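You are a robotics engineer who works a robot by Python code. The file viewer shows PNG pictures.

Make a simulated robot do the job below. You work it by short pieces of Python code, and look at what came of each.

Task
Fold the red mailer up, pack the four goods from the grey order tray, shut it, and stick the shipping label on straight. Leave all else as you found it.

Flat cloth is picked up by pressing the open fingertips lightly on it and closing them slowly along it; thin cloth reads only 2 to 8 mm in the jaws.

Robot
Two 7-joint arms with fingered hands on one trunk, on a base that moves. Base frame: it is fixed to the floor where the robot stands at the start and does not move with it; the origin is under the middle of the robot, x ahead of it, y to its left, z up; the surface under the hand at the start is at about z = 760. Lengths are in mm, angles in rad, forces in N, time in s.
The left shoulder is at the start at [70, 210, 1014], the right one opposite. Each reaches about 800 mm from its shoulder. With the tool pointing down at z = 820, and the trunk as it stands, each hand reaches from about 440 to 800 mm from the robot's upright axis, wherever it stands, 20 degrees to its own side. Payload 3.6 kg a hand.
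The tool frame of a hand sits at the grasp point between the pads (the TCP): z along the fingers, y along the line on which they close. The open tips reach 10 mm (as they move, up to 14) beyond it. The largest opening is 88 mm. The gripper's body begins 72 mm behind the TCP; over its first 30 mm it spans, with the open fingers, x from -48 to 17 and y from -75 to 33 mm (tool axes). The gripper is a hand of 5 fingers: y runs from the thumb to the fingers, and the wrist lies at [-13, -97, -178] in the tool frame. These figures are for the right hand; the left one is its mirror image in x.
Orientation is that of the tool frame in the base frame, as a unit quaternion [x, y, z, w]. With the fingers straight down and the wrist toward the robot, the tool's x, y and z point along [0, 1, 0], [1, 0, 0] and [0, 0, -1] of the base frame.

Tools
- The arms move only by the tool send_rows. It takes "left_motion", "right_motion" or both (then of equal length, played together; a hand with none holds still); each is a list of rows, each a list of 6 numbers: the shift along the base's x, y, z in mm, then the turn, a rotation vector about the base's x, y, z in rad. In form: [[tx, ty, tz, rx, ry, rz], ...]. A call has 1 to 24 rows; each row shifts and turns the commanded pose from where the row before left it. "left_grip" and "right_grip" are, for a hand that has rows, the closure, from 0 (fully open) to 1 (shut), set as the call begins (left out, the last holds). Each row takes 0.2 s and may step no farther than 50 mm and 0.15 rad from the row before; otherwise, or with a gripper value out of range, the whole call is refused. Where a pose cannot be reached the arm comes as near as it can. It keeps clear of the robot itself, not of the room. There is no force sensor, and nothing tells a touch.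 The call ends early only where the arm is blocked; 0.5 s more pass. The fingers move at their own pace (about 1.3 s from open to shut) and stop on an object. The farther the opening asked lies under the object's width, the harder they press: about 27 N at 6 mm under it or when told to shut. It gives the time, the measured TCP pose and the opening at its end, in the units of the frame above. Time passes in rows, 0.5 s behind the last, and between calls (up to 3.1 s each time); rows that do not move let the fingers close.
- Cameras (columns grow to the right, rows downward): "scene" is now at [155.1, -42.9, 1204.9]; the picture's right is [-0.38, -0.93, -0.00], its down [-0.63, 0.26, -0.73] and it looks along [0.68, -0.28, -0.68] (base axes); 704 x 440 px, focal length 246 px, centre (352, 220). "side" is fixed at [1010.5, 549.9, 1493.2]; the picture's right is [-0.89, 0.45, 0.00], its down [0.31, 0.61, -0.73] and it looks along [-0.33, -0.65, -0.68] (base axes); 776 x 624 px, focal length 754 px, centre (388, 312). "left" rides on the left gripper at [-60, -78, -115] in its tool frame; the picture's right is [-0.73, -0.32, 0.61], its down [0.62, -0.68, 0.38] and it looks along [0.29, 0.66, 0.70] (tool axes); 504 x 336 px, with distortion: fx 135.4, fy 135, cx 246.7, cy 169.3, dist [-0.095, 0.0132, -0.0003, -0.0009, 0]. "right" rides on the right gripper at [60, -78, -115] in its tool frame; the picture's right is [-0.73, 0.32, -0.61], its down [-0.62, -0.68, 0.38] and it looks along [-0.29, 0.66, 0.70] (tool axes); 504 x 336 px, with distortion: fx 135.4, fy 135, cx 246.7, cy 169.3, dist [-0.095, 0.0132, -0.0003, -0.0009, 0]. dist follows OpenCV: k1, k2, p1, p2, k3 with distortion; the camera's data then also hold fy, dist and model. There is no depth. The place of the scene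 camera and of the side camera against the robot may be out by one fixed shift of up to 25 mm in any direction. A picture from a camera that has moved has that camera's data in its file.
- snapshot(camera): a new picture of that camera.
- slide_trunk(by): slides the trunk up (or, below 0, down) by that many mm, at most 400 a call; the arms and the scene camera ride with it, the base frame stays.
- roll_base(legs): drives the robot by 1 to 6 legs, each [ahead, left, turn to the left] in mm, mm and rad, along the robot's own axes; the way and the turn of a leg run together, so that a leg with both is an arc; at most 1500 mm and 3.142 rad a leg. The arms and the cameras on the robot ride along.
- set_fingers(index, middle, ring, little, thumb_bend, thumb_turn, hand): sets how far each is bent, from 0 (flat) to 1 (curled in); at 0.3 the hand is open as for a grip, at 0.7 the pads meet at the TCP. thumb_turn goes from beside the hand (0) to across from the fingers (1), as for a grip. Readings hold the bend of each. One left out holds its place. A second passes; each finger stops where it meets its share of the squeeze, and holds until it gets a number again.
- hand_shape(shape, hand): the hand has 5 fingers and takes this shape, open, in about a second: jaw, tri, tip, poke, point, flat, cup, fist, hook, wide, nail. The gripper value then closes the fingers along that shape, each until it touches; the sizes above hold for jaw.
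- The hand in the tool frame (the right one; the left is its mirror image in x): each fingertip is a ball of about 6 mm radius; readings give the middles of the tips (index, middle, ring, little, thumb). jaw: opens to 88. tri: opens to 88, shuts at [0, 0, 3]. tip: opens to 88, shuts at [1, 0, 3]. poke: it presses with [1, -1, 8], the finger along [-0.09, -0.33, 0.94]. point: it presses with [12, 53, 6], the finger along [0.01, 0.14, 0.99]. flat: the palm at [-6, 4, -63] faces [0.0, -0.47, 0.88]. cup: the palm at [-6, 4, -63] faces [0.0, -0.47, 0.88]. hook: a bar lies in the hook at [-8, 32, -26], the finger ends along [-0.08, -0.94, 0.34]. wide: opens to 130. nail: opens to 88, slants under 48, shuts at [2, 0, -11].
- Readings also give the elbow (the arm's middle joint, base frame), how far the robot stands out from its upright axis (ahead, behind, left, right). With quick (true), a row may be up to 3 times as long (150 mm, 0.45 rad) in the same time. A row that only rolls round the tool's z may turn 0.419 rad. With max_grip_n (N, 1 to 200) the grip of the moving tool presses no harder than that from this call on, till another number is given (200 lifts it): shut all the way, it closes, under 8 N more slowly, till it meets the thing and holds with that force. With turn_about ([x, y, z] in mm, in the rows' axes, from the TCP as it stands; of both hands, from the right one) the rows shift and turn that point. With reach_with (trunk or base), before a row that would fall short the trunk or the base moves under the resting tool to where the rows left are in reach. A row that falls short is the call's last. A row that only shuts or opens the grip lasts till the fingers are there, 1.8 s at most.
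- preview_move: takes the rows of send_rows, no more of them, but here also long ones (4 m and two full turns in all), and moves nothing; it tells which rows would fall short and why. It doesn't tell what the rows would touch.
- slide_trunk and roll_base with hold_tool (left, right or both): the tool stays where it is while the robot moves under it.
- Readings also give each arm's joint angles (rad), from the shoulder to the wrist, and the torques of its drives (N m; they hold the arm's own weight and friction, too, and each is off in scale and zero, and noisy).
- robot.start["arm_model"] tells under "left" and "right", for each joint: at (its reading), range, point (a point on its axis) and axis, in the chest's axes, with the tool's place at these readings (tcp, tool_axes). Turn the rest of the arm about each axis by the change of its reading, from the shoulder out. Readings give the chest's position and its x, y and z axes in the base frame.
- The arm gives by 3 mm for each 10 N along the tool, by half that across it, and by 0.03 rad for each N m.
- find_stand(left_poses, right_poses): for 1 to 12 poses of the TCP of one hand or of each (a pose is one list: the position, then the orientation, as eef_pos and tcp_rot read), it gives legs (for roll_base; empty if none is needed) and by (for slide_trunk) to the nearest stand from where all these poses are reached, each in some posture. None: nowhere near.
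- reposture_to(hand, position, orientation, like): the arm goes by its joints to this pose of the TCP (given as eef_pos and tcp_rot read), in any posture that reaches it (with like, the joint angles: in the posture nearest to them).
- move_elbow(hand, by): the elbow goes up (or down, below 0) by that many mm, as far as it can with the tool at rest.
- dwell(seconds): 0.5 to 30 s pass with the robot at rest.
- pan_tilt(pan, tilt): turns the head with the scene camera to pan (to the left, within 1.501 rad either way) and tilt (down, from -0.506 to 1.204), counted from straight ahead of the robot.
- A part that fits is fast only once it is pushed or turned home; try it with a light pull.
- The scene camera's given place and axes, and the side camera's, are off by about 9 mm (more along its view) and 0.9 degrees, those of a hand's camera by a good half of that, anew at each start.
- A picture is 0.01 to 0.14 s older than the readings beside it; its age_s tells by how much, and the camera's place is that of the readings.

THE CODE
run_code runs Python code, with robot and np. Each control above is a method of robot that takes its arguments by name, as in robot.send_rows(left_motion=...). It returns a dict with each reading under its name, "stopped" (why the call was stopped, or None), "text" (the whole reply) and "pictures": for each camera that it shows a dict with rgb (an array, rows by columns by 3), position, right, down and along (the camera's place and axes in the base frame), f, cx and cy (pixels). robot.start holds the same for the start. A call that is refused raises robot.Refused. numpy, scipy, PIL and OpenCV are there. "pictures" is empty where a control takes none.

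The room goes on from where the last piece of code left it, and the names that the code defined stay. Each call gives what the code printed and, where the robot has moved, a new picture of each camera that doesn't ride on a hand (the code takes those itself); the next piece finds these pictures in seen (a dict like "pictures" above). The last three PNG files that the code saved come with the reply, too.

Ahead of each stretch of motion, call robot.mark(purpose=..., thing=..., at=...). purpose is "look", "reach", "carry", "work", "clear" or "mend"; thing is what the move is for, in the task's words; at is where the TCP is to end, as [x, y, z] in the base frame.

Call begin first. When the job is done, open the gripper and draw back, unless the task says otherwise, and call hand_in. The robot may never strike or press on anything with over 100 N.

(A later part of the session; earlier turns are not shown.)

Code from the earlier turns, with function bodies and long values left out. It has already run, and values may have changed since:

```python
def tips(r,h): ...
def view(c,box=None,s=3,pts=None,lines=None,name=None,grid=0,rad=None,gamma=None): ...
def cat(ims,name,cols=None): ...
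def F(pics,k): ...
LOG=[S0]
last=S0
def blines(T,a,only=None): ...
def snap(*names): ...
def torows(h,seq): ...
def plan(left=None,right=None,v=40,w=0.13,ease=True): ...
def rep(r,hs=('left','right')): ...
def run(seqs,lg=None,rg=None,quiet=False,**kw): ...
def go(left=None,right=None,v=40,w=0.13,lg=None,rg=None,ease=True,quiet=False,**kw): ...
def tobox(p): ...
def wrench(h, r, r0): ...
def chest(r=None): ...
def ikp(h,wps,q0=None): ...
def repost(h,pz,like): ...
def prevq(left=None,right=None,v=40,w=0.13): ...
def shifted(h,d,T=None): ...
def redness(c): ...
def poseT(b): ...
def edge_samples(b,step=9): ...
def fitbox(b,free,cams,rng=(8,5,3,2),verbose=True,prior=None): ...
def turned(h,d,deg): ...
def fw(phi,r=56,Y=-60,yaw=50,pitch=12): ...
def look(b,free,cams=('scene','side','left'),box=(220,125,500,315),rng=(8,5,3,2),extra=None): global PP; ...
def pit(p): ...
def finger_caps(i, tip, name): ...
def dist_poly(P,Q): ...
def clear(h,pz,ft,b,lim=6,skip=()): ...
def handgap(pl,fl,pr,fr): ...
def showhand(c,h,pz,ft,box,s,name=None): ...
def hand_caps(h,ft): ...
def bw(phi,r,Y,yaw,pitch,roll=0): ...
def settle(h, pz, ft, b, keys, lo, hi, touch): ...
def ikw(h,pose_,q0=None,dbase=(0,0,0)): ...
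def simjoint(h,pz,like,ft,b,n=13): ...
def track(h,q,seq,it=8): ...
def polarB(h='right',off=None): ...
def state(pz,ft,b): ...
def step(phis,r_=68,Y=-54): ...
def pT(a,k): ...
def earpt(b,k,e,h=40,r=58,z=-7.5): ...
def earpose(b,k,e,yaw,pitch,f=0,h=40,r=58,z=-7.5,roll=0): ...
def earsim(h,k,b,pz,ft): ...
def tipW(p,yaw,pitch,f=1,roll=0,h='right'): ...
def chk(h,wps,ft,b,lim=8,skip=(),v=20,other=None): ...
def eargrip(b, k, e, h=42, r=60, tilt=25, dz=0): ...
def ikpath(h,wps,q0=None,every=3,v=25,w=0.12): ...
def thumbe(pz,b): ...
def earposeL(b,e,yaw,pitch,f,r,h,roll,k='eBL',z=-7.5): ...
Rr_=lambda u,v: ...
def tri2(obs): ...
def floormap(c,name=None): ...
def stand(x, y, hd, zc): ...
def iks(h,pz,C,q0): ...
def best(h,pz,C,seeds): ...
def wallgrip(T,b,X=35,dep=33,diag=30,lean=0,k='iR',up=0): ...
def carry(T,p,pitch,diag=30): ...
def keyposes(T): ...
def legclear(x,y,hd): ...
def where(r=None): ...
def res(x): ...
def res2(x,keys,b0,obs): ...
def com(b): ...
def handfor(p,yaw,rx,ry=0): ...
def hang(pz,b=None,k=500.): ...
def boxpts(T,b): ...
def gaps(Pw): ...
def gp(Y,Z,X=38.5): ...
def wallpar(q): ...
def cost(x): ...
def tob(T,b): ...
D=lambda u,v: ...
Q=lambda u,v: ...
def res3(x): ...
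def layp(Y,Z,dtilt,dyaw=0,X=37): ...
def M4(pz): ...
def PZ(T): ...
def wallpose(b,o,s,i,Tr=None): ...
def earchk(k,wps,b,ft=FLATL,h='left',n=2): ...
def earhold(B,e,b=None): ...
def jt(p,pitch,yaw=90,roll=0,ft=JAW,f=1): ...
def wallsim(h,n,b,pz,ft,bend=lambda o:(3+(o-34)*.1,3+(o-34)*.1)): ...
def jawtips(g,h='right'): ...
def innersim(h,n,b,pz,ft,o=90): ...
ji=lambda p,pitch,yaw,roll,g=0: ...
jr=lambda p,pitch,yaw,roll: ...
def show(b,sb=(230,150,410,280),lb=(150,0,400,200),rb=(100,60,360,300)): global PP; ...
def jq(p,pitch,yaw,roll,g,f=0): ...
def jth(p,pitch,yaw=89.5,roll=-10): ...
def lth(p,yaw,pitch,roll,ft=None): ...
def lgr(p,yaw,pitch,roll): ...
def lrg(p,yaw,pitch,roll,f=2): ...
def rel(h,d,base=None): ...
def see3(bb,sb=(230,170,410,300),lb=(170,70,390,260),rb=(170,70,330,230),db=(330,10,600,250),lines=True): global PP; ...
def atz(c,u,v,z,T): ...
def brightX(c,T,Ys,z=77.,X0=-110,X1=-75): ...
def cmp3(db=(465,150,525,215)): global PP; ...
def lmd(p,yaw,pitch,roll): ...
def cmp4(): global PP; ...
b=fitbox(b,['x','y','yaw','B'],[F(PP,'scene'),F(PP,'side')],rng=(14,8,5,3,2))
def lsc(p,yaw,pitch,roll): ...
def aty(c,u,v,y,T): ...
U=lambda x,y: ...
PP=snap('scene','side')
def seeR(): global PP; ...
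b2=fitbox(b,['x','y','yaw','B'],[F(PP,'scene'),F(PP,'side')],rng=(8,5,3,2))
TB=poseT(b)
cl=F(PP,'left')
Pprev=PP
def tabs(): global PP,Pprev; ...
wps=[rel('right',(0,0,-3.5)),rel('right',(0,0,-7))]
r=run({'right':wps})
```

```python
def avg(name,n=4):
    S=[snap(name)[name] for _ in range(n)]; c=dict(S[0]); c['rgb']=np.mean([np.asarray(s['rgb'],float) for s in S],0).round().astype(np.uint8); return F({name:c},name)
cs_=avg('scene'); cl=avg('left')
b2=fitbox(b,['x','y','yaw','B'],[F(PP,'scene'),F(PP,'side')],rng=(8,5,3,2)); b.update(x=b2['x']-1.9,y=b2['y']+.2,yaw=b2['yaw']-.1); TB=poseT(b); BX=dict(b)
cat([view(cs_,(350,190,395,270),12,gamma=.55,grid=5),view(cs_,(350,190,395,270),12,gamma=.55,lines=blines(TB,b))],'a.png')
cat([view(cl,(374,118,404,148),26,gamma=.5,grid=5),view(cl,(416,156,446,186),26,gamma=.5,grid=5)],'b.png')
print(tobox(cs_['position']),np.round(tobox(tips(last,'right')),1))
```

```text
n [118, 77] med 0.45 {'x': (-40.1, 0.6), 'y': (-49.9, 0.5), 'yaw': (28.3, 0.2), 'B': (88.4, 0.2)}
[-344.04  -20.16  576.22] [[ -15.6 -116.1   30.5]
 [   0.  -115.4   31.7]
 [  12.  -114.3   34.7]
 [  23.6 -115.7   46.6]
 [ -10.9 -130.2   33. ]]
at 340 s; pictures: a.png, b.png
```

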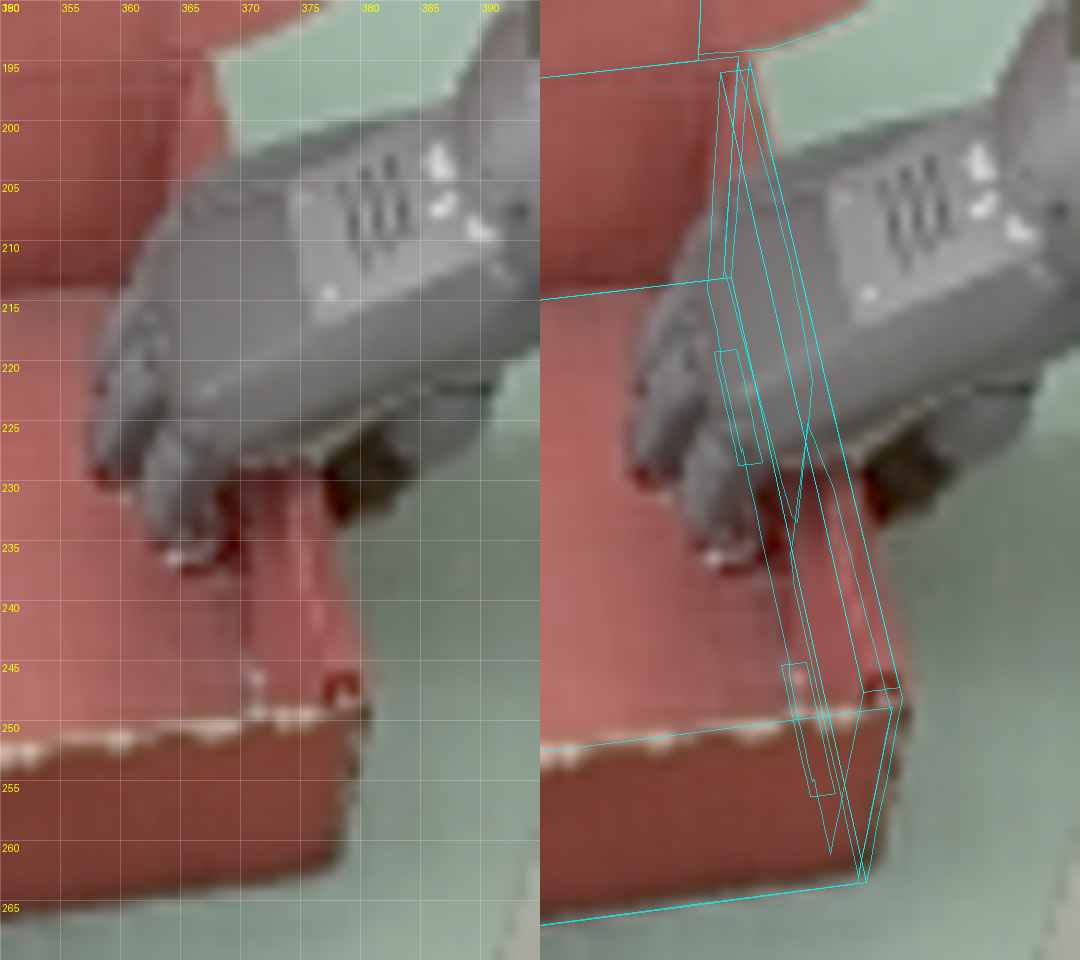

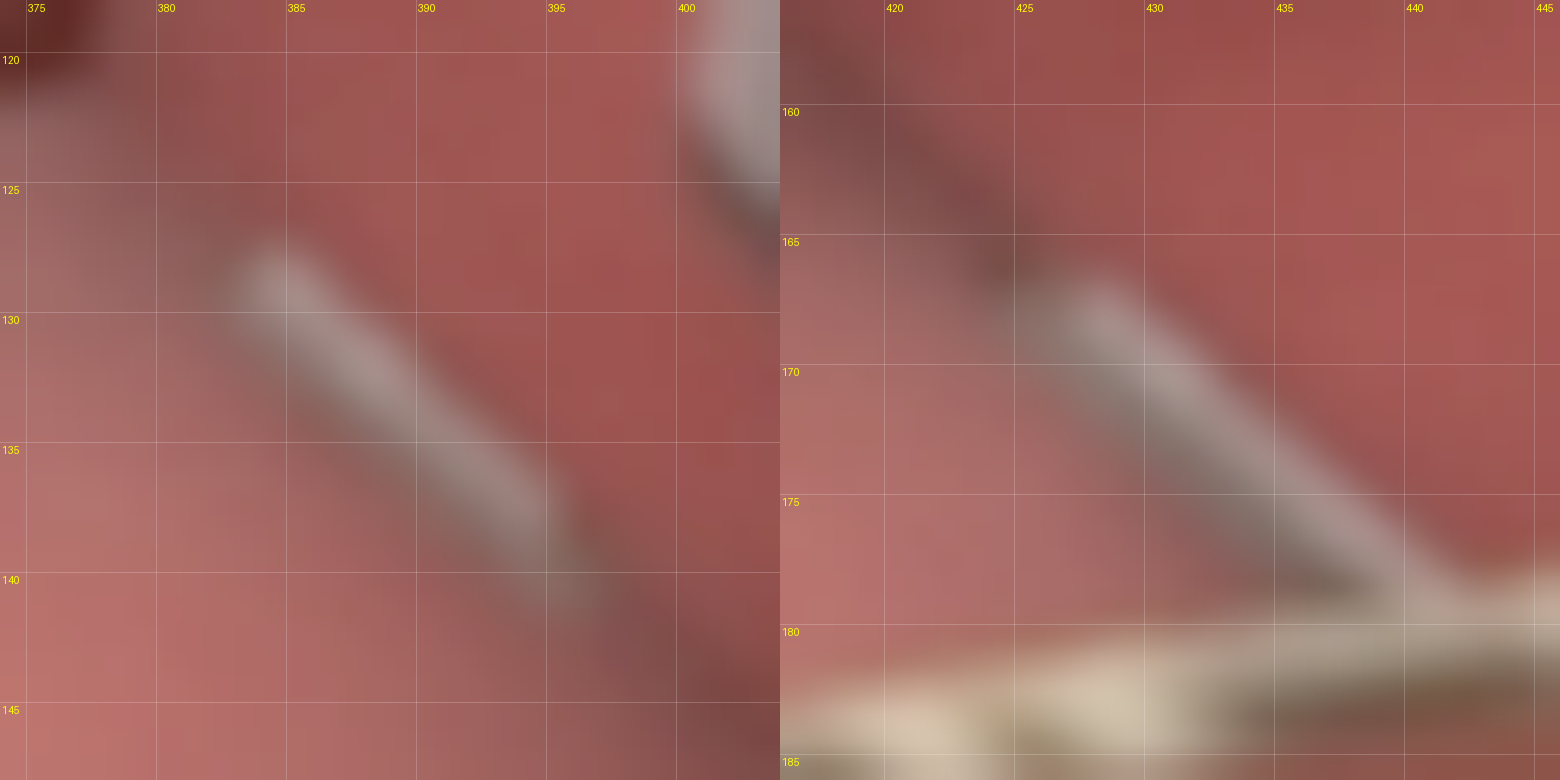

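```python
wps=[rel('right',(0,0,-3.5)),rel('right',(0,0,-7))]
r=run({'right':wps}); rep(r,['left'])
print(np.round(tobox(tips(r,'right')),1),r['right_fingertips'],r['right_bend']); print([k for k in r if k not in LOG[-9]],[l for l in r['text'].split('\n') if l.split(':')[0] not in LOG[-9]['text']])
tabs()
```

```text
right tcp(box) [ -10.69 -127.76   33.19] err [ 0.11 -2.61 14.04] rot err [ 0.01 -0.01  0.01] open 13.3 q [1.07, 0.654, -1.452, 1.515, 1.719, -0.904, -1.11] tau [-0.38, 4.5, -5.78, -3.5, -2.02, -0.79, 0.1]
left tcp(box) [-46.29 108.08  45.99] err [-1.14 -2.66  2.08] rot err [ 0.01  0.   -0.01] open 129.4 q [0.916, 0.962, -1.653, 2.281, 0.082, -1.358, 2.196] tau [6.77, 4.26, 4.07, 2.98, 0.05, -0.67, 0.24]
[[ -14.9 -115.9   30.7]
 [  -1.7 -116.    33.1]
 [  12.  -115.1   35.5]
 [  23.9 -115.6   47.1]
 [ -10.9 -131.    34.5]] [[4.5, 11.8, 2.1], [-8.9, 11.8, 1.1], [-22.8, 12.7, 0.1], [-35.8, 12.3, -10.3], [0.1, -3.2, -1.3]] [0.66, 0.66, 0.64, 0.65, 0.67, 1.0]
[] []
at 341 s; pictures: scene, side, a.png, b.png
```

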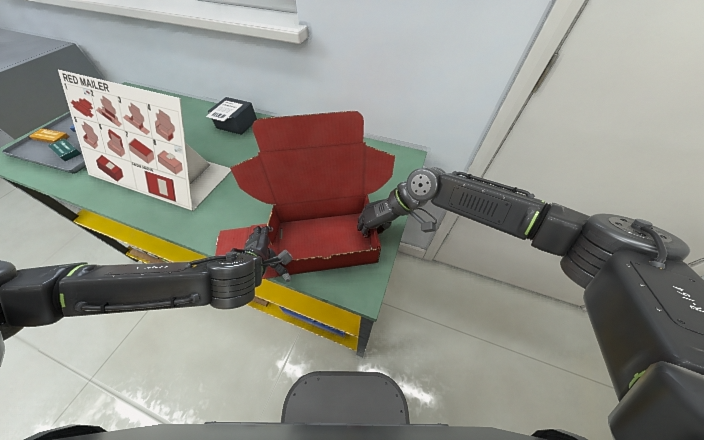

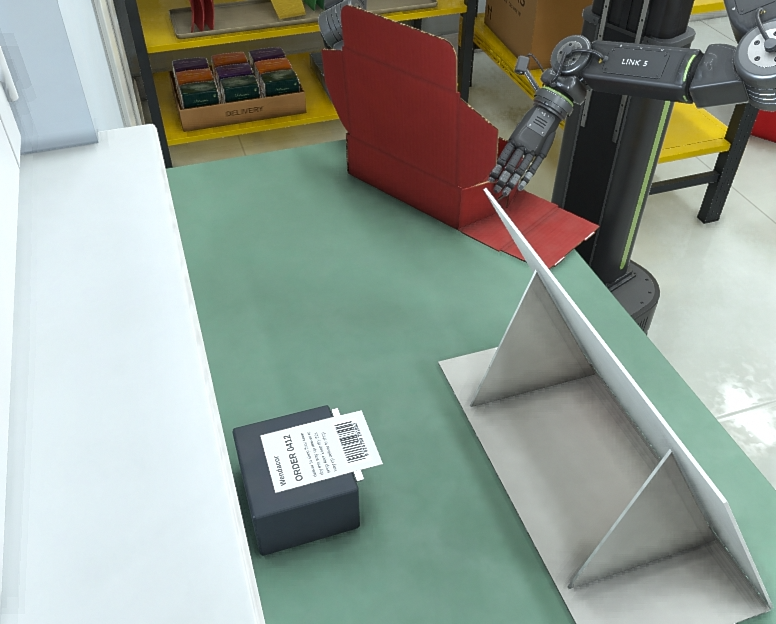

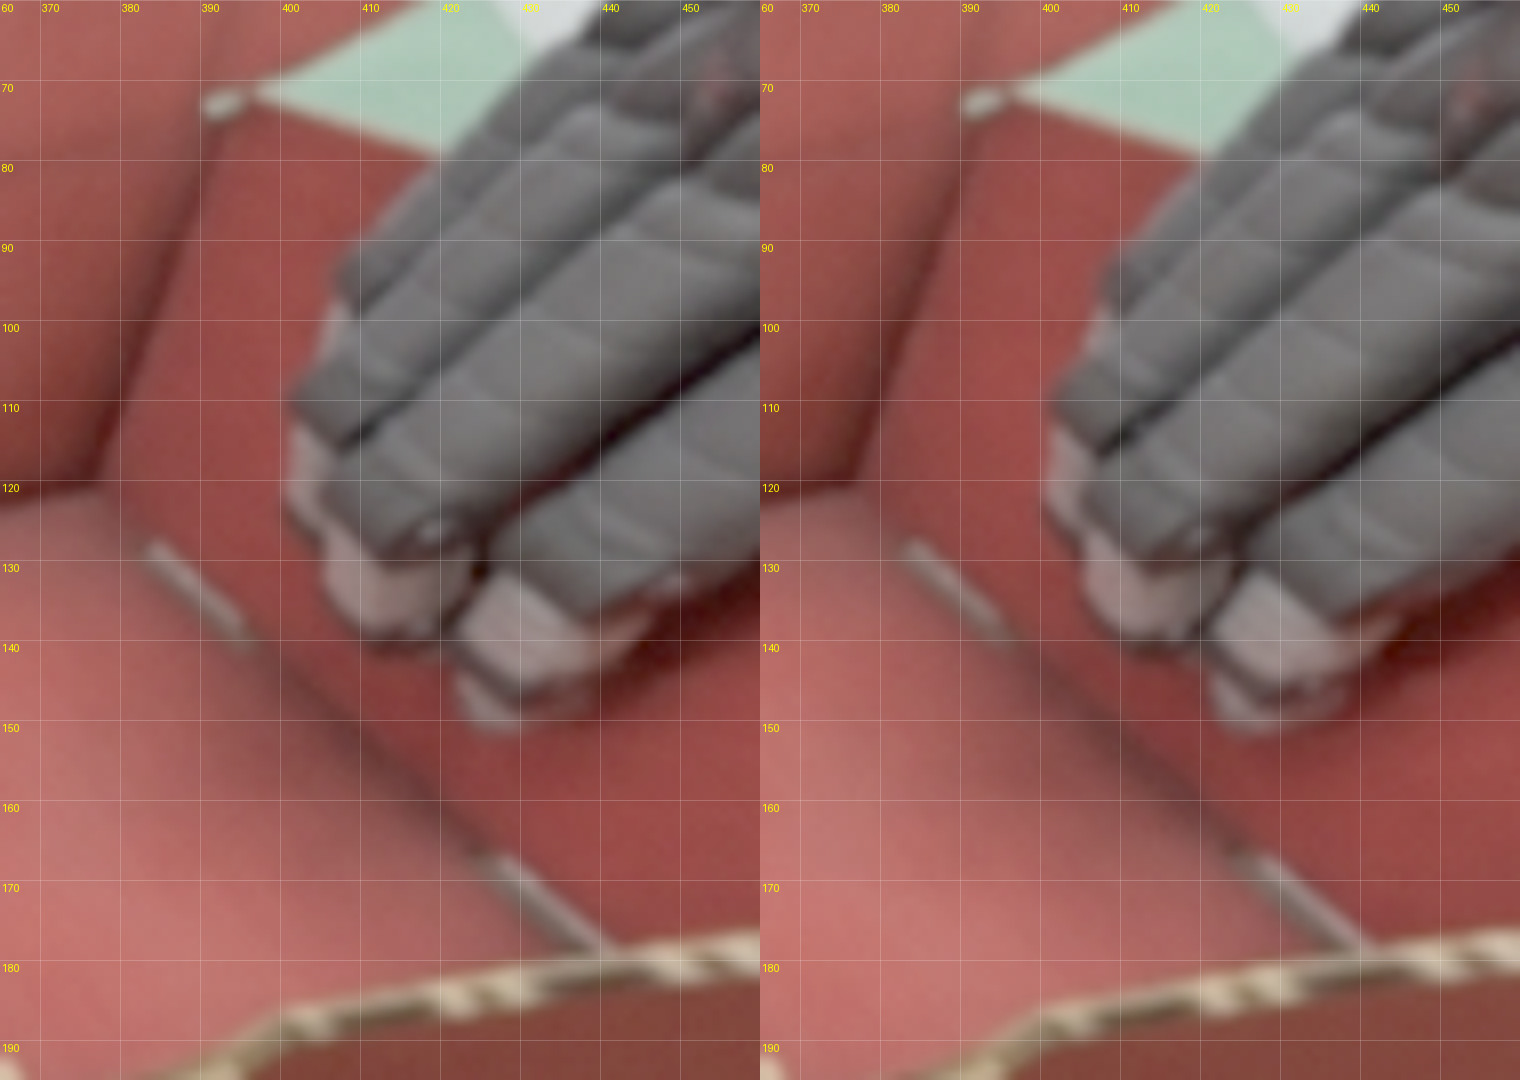

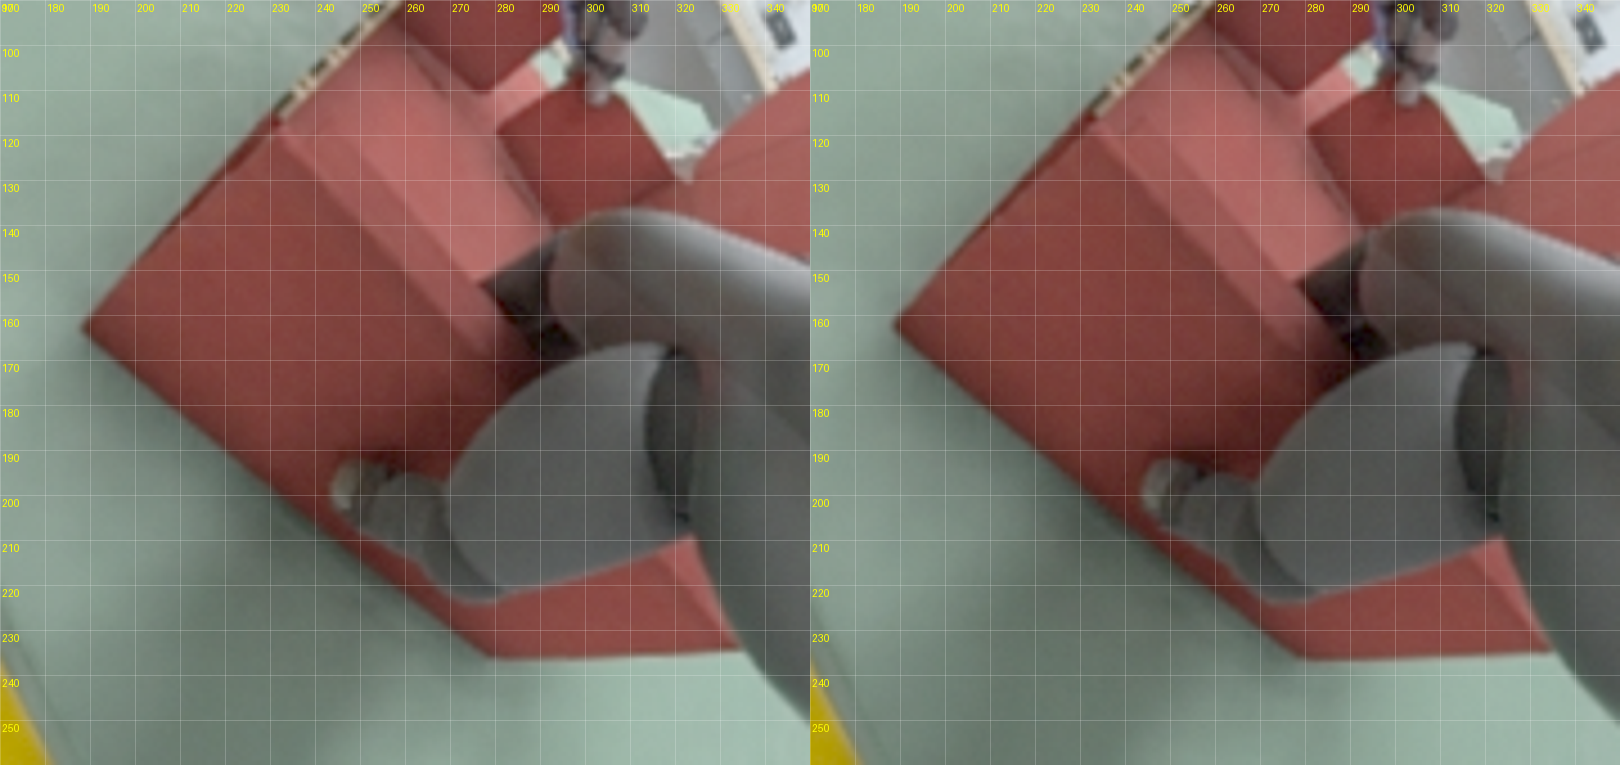

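```python
r=run({'right':[rel('right',(0,0,8)),rel('right',(0,0,15))]},quiet=True)
wps=[rel('right',(0,7,0))]*2
robot.mark(purpose='clear',thing='right wall of the red mailer',at=[float(x) for x in wps[-1][0]])
r=run({'right':wps},rg=0.78); rep(r,['left'])
print(np.round(tobox(tips(r,'right')),1),r['right_fingertips'],r['right_bend'])
tabs()
```

```text
right tcp(box) [ -10.41 -122.23   33.69] err [ 0.39 -4.09 -0.46] rot err [-0. -0. -0.] open 21.2 q [1.079, 0.646, -1.456, 1.532, 1.695, -0.911, -1.061] tau [11.44, 3.22, 4.55, 1.92, 0.24, 0.27, 0.11]
left tcp(box) [-45.88 108.36  47.89] err [-0.72 -2.38  3.98] rot err [ 0.01 -0.   -0.01] open 130.2 q [0.913, 0.965, -1.653, 2.292, 0.072, -1.368, 2.201] tau [7.96, 4.12, 4.52, 2.46, 0.04, -0.4, 0.17]
[[ -13.8 -106.1   31.1]
 [  -0.6 -106.5   31. ]
 [  13.6 -106.5   35.5]
 [  25.  -106.    45.4]
 [ -10.7 -130.8   33.5]] [[3.8, 16.1, 2.3], [-9.4, 15.8, 3.5], [-23.9, 16.0, 0.3], [-36.1, 16.6, -8.6], [0.2, -8.6, 0.2]] [0.61, 0.61, 0.61, 0.62, 0.63, 1.0]
at 343 s; pictures: scene, side, a.png, b.png
```

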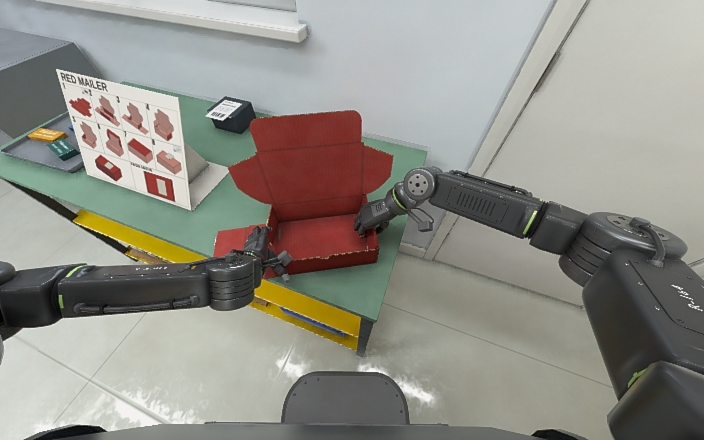

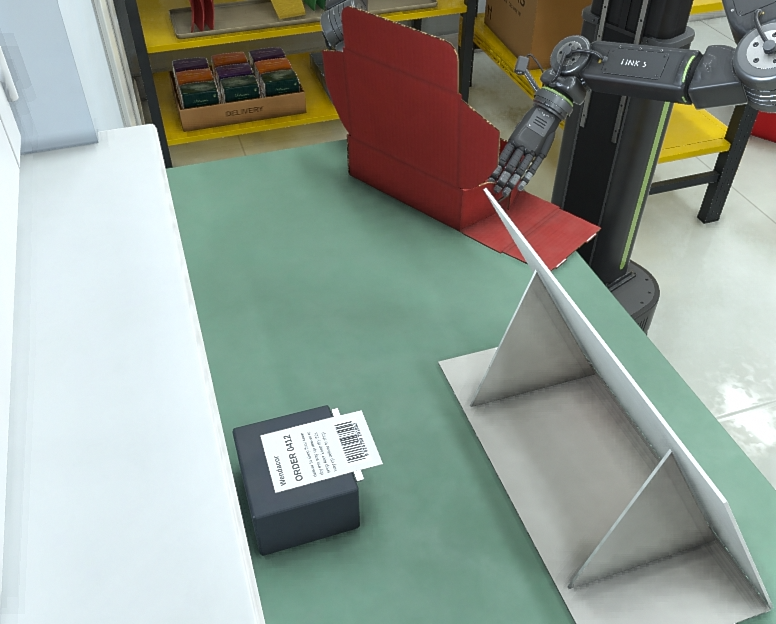

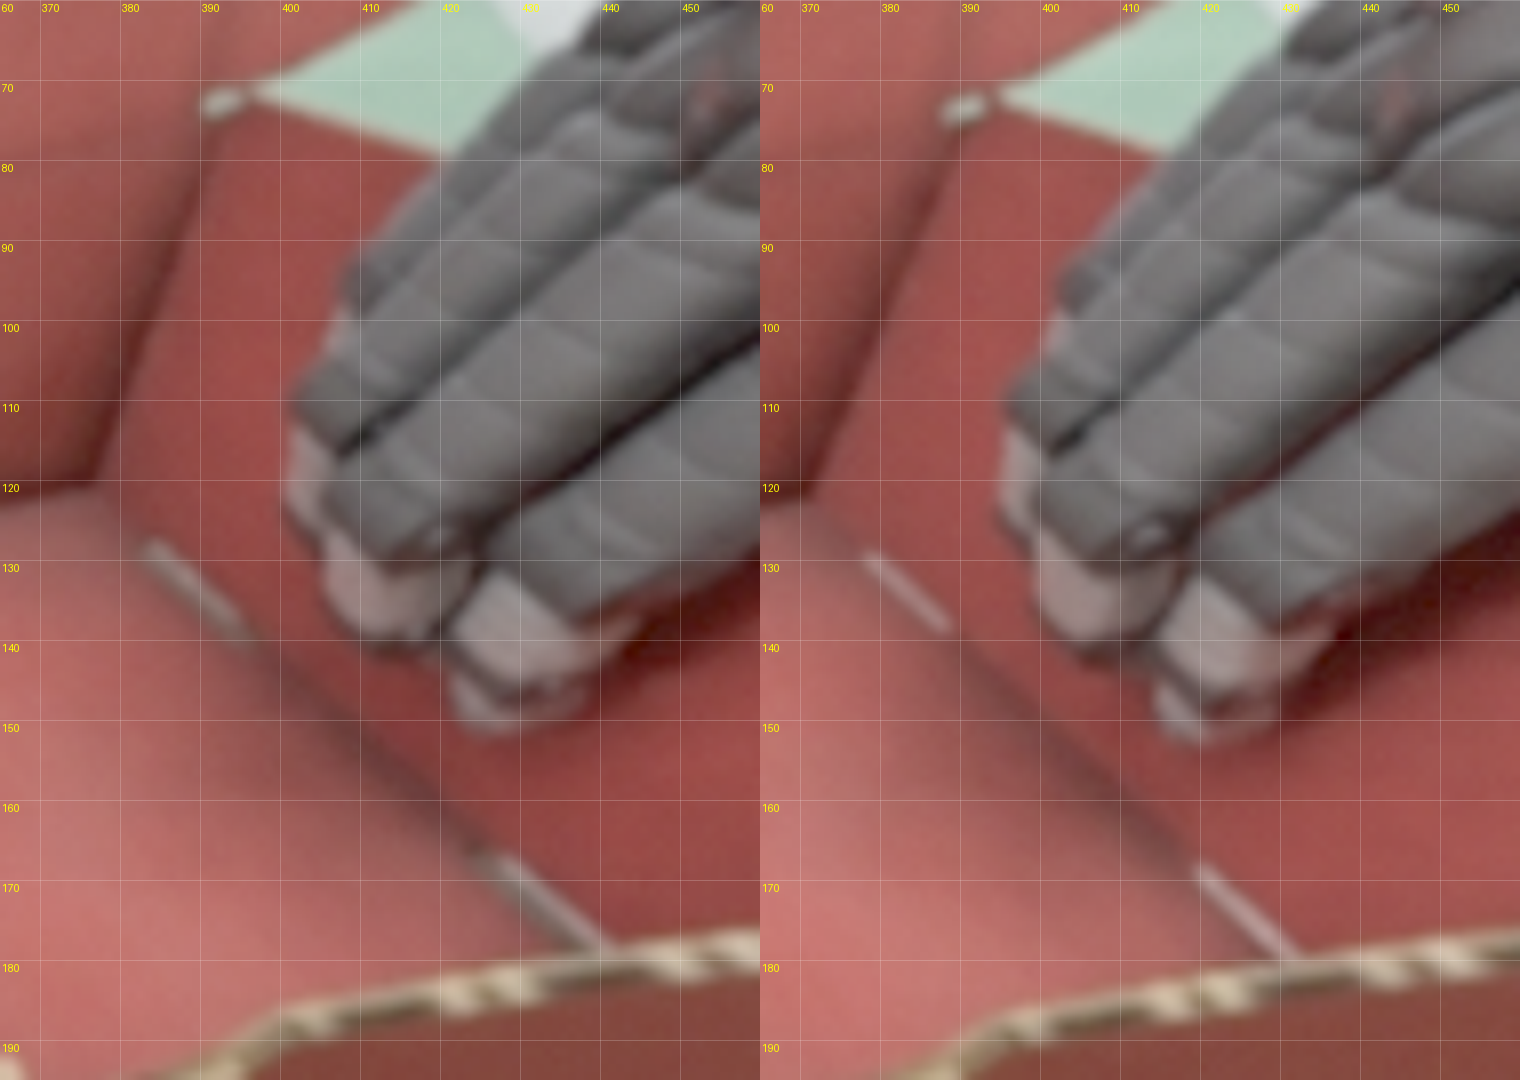

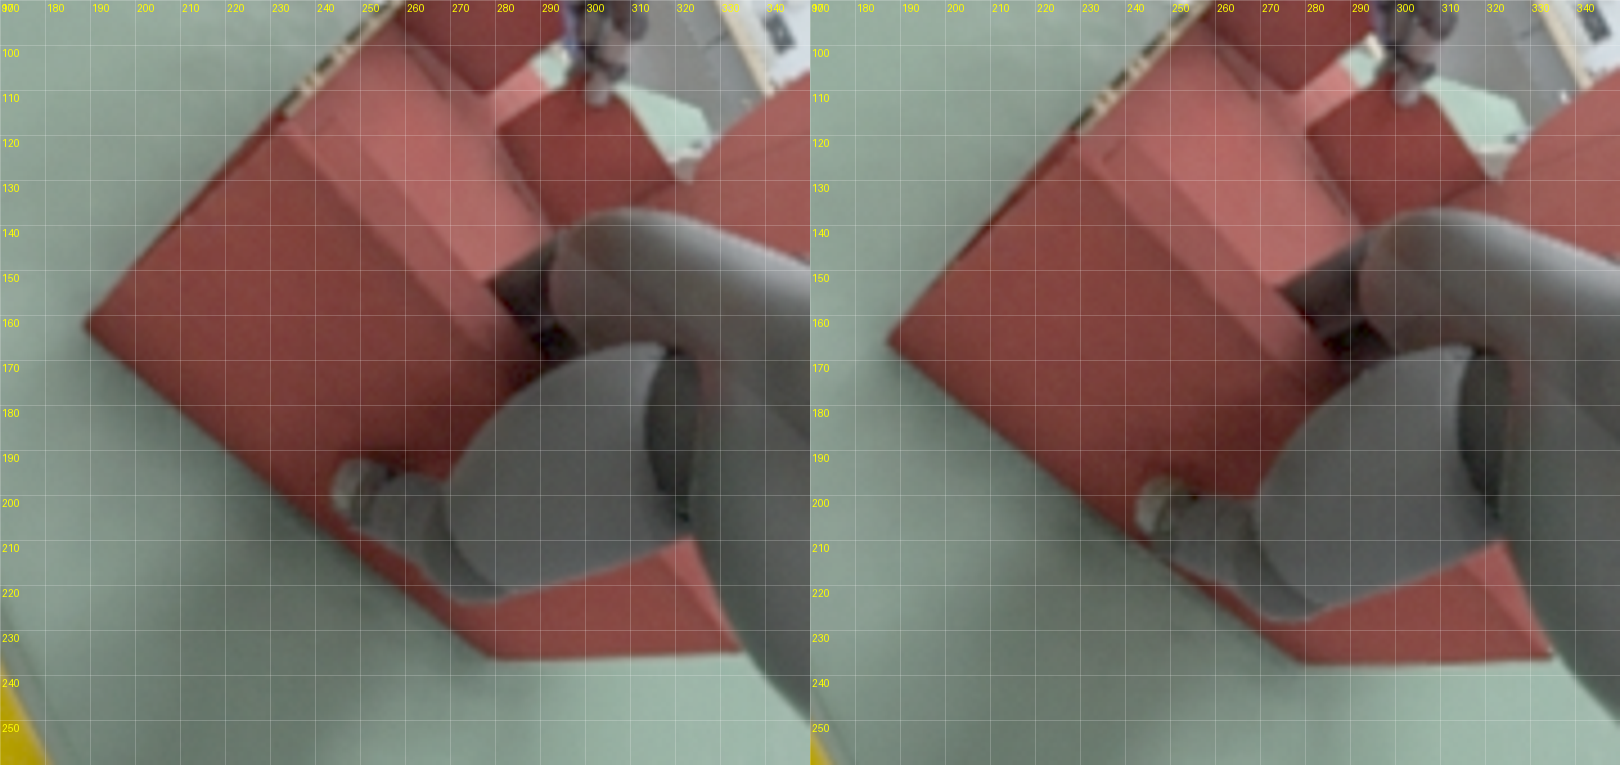

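```python
wps=[rel('right',(0,0,-4)),rel('right',(0,0,-8)),rel('right',(0,0,-11))]
robot.mark(purpose='work',thing='top of the right wall of the red mailer',at=[float(x) for x in wps[-1][0]])
r=run({'right':wps}); rep(r,['left'])
print(np.round(tobox(tips(r,'right')),1),r['right_fingertips'],r['right_bend'])
tabs()
```

```text
right tcp(box) [ -11.94 -121.47   21.99] err [-1.14 -3.32 -1.16] rot err [-0. -0. -0.] open 17.4 q [1.058, 0.637, -1.457, 1.511, 1.691, -0.897, -1.08] tau [11.83, 3.44, 4.66, 1.28, 0.06, 0.26, 0.14]
left tcp(box) [-45.94 108.49  47.79] err [-0.79 -2.26  3.88] rot err [ 0.01 -0.   -0.01] open 129.9 q [0.913, 0.963, -1.653, 2.292, 0.072, -1.368, 2.201] tau [7.33, 3.97, 4.75, 2.3, -0.06, -0.36, 0.21]
[[ -16.1 -106.2   18.1]
 [  -2.1 -105.8   19.3]
 [  11.1 -106.4   23.7]
 [  22.1 -105.8   35.6]
 [ -11.7 -133.6   20.2]] [[4.6, 15.2, 3.5], [-9.4, 15.8, 3.5], [-23.0, 15.3, 0.3], [-34.9, 16.0, -10.6], [-0.2, -12.1, 1.8]] [0.61, 0.61, 0.61, 0.63, 0.63, 1.0]
at 344 s; pictures: scene, side, a.png, b.png
```

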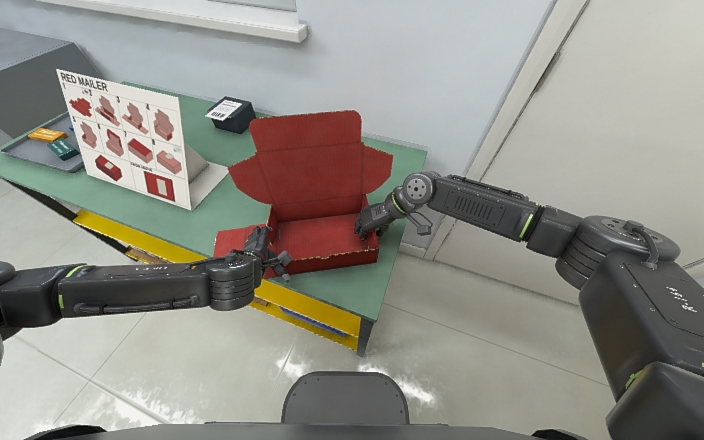

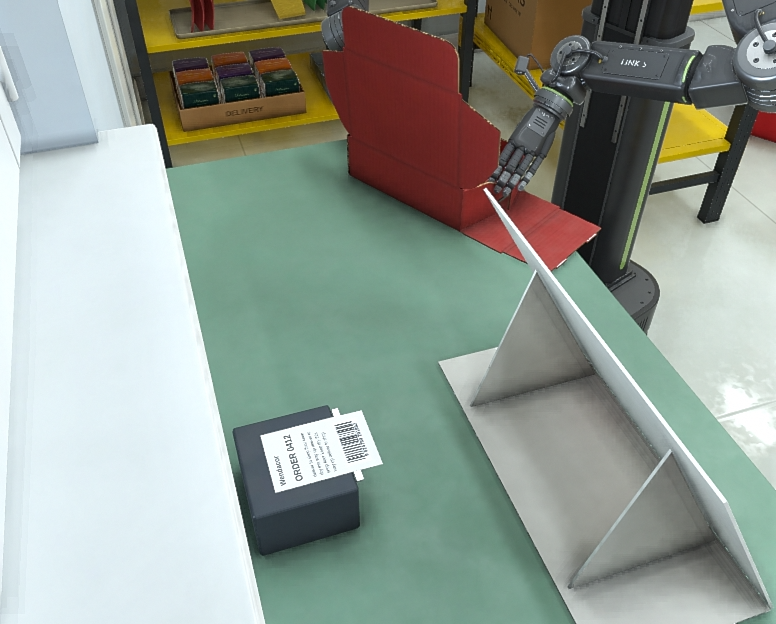

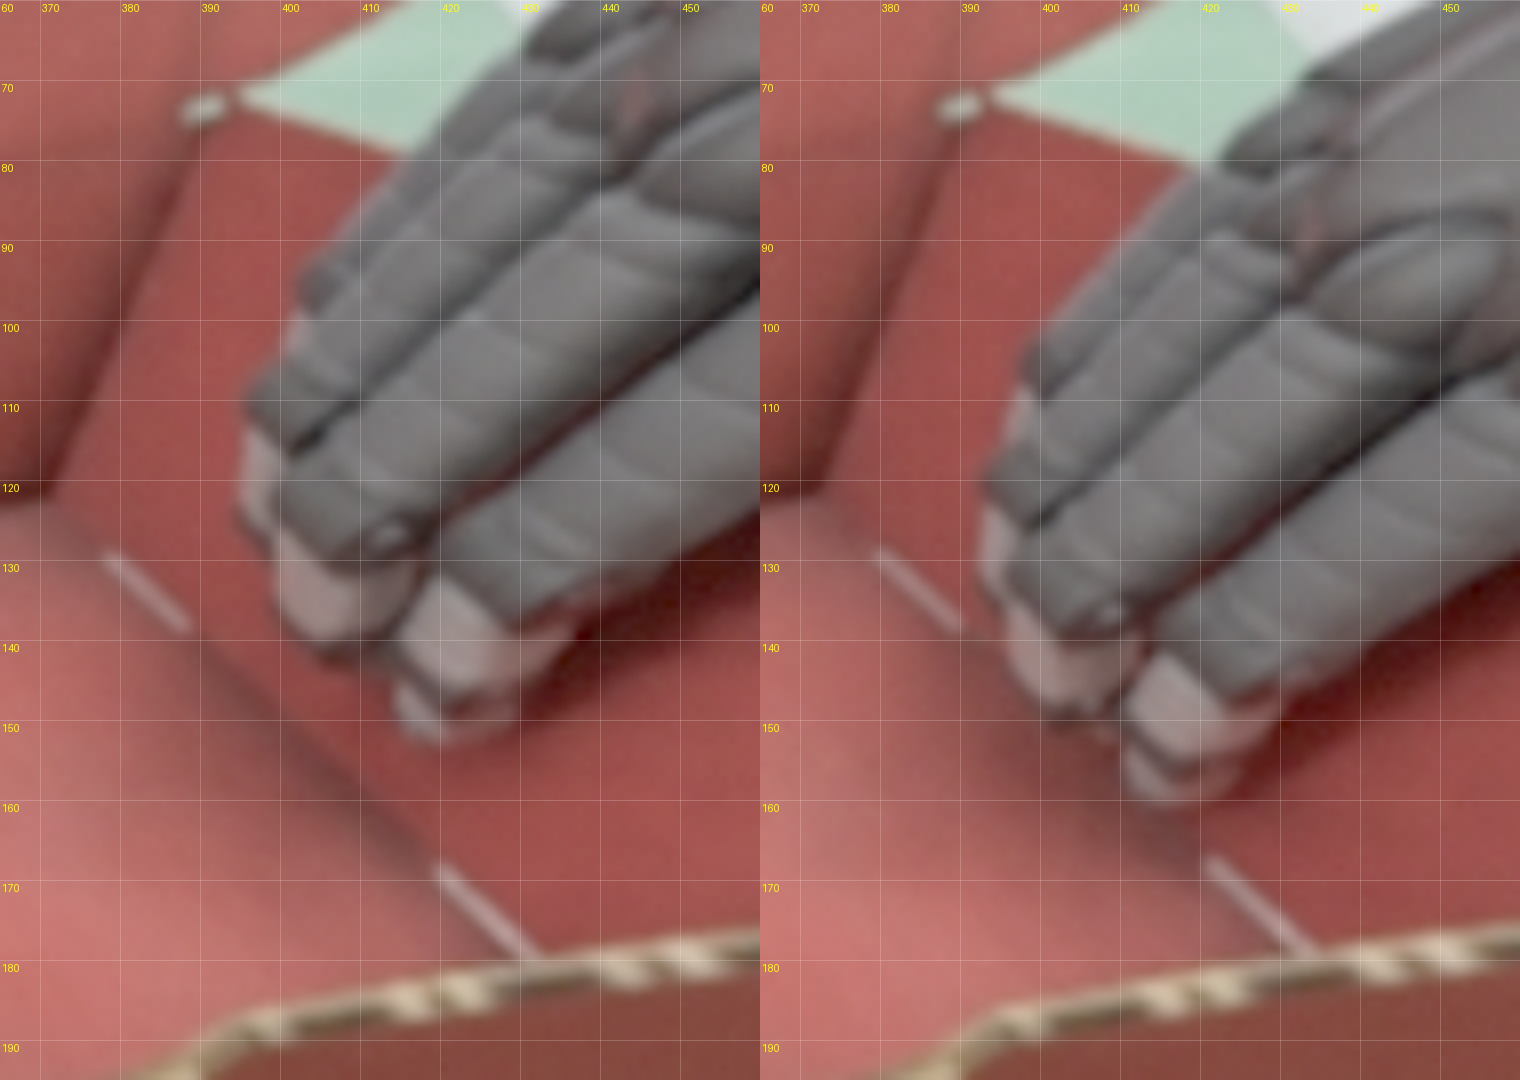

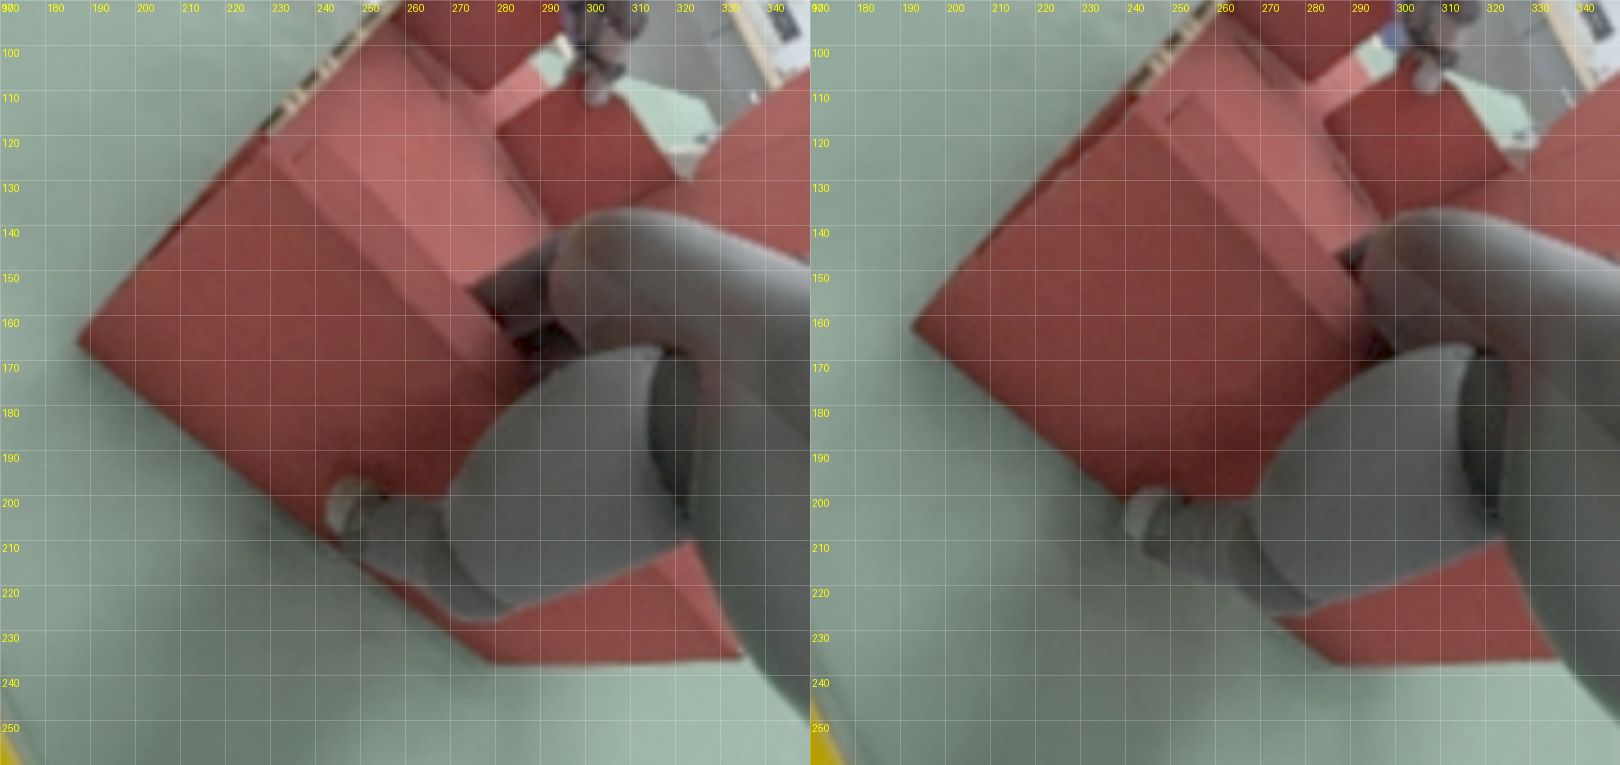

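```python
wps=[rel('right',(0,0,-4)),rel('right',(0,0,-8))]
r=run({'right':wps}); rep(r,['left'])
print(np.round(tobox(tips(r,'right')),1),r['right_fingertips'],r['right_bend'])
tabs()
```

```text
right tcp(box) [ -10.15 -120.62   15.89] err [ 0.65 -2.48  0.74] rot err [-0. -0. -0.] open 18.7 q [1.045, 0.627, -1.457, 1.491, 1.691, -0.892, -1.098] tau [10.58, 4.16, 3.45, 0.08, -0.33, 0.01, 0.06]
left tcp(box) [-46.31 108.62  47.89] err [-1.16 -2.12  3.98] rot err [ 0.01  0.   -0.01] open 127.8 q [0.913, 0.963, -1.655, 2.29, 0.072, -1.367, 2.199] tau [7.48, 3.45, 4.8, 2.17, -0.2, -0.54, 0.24]
[[ -14.3 -105.4   12. ]
 [   0.1 -105.7   13.5]
 [  12.9 -105.5   17.6]
 [  23.8 -104.1   29.4]
 [ -10.6 -136.9   13.3]] [[4.6, 15.2, 3.5], [-9.9, 15.0, 3.3], [-23.0, 15.3, 0.3], [-34.8, 16.8, -10.5], [0.5, -16.3, 2.6]] [0.61, 0.62, 0.61, 0.62, 0.62, 1.0]
at 345 s; pictures: scene, side, a.png, b.png
```

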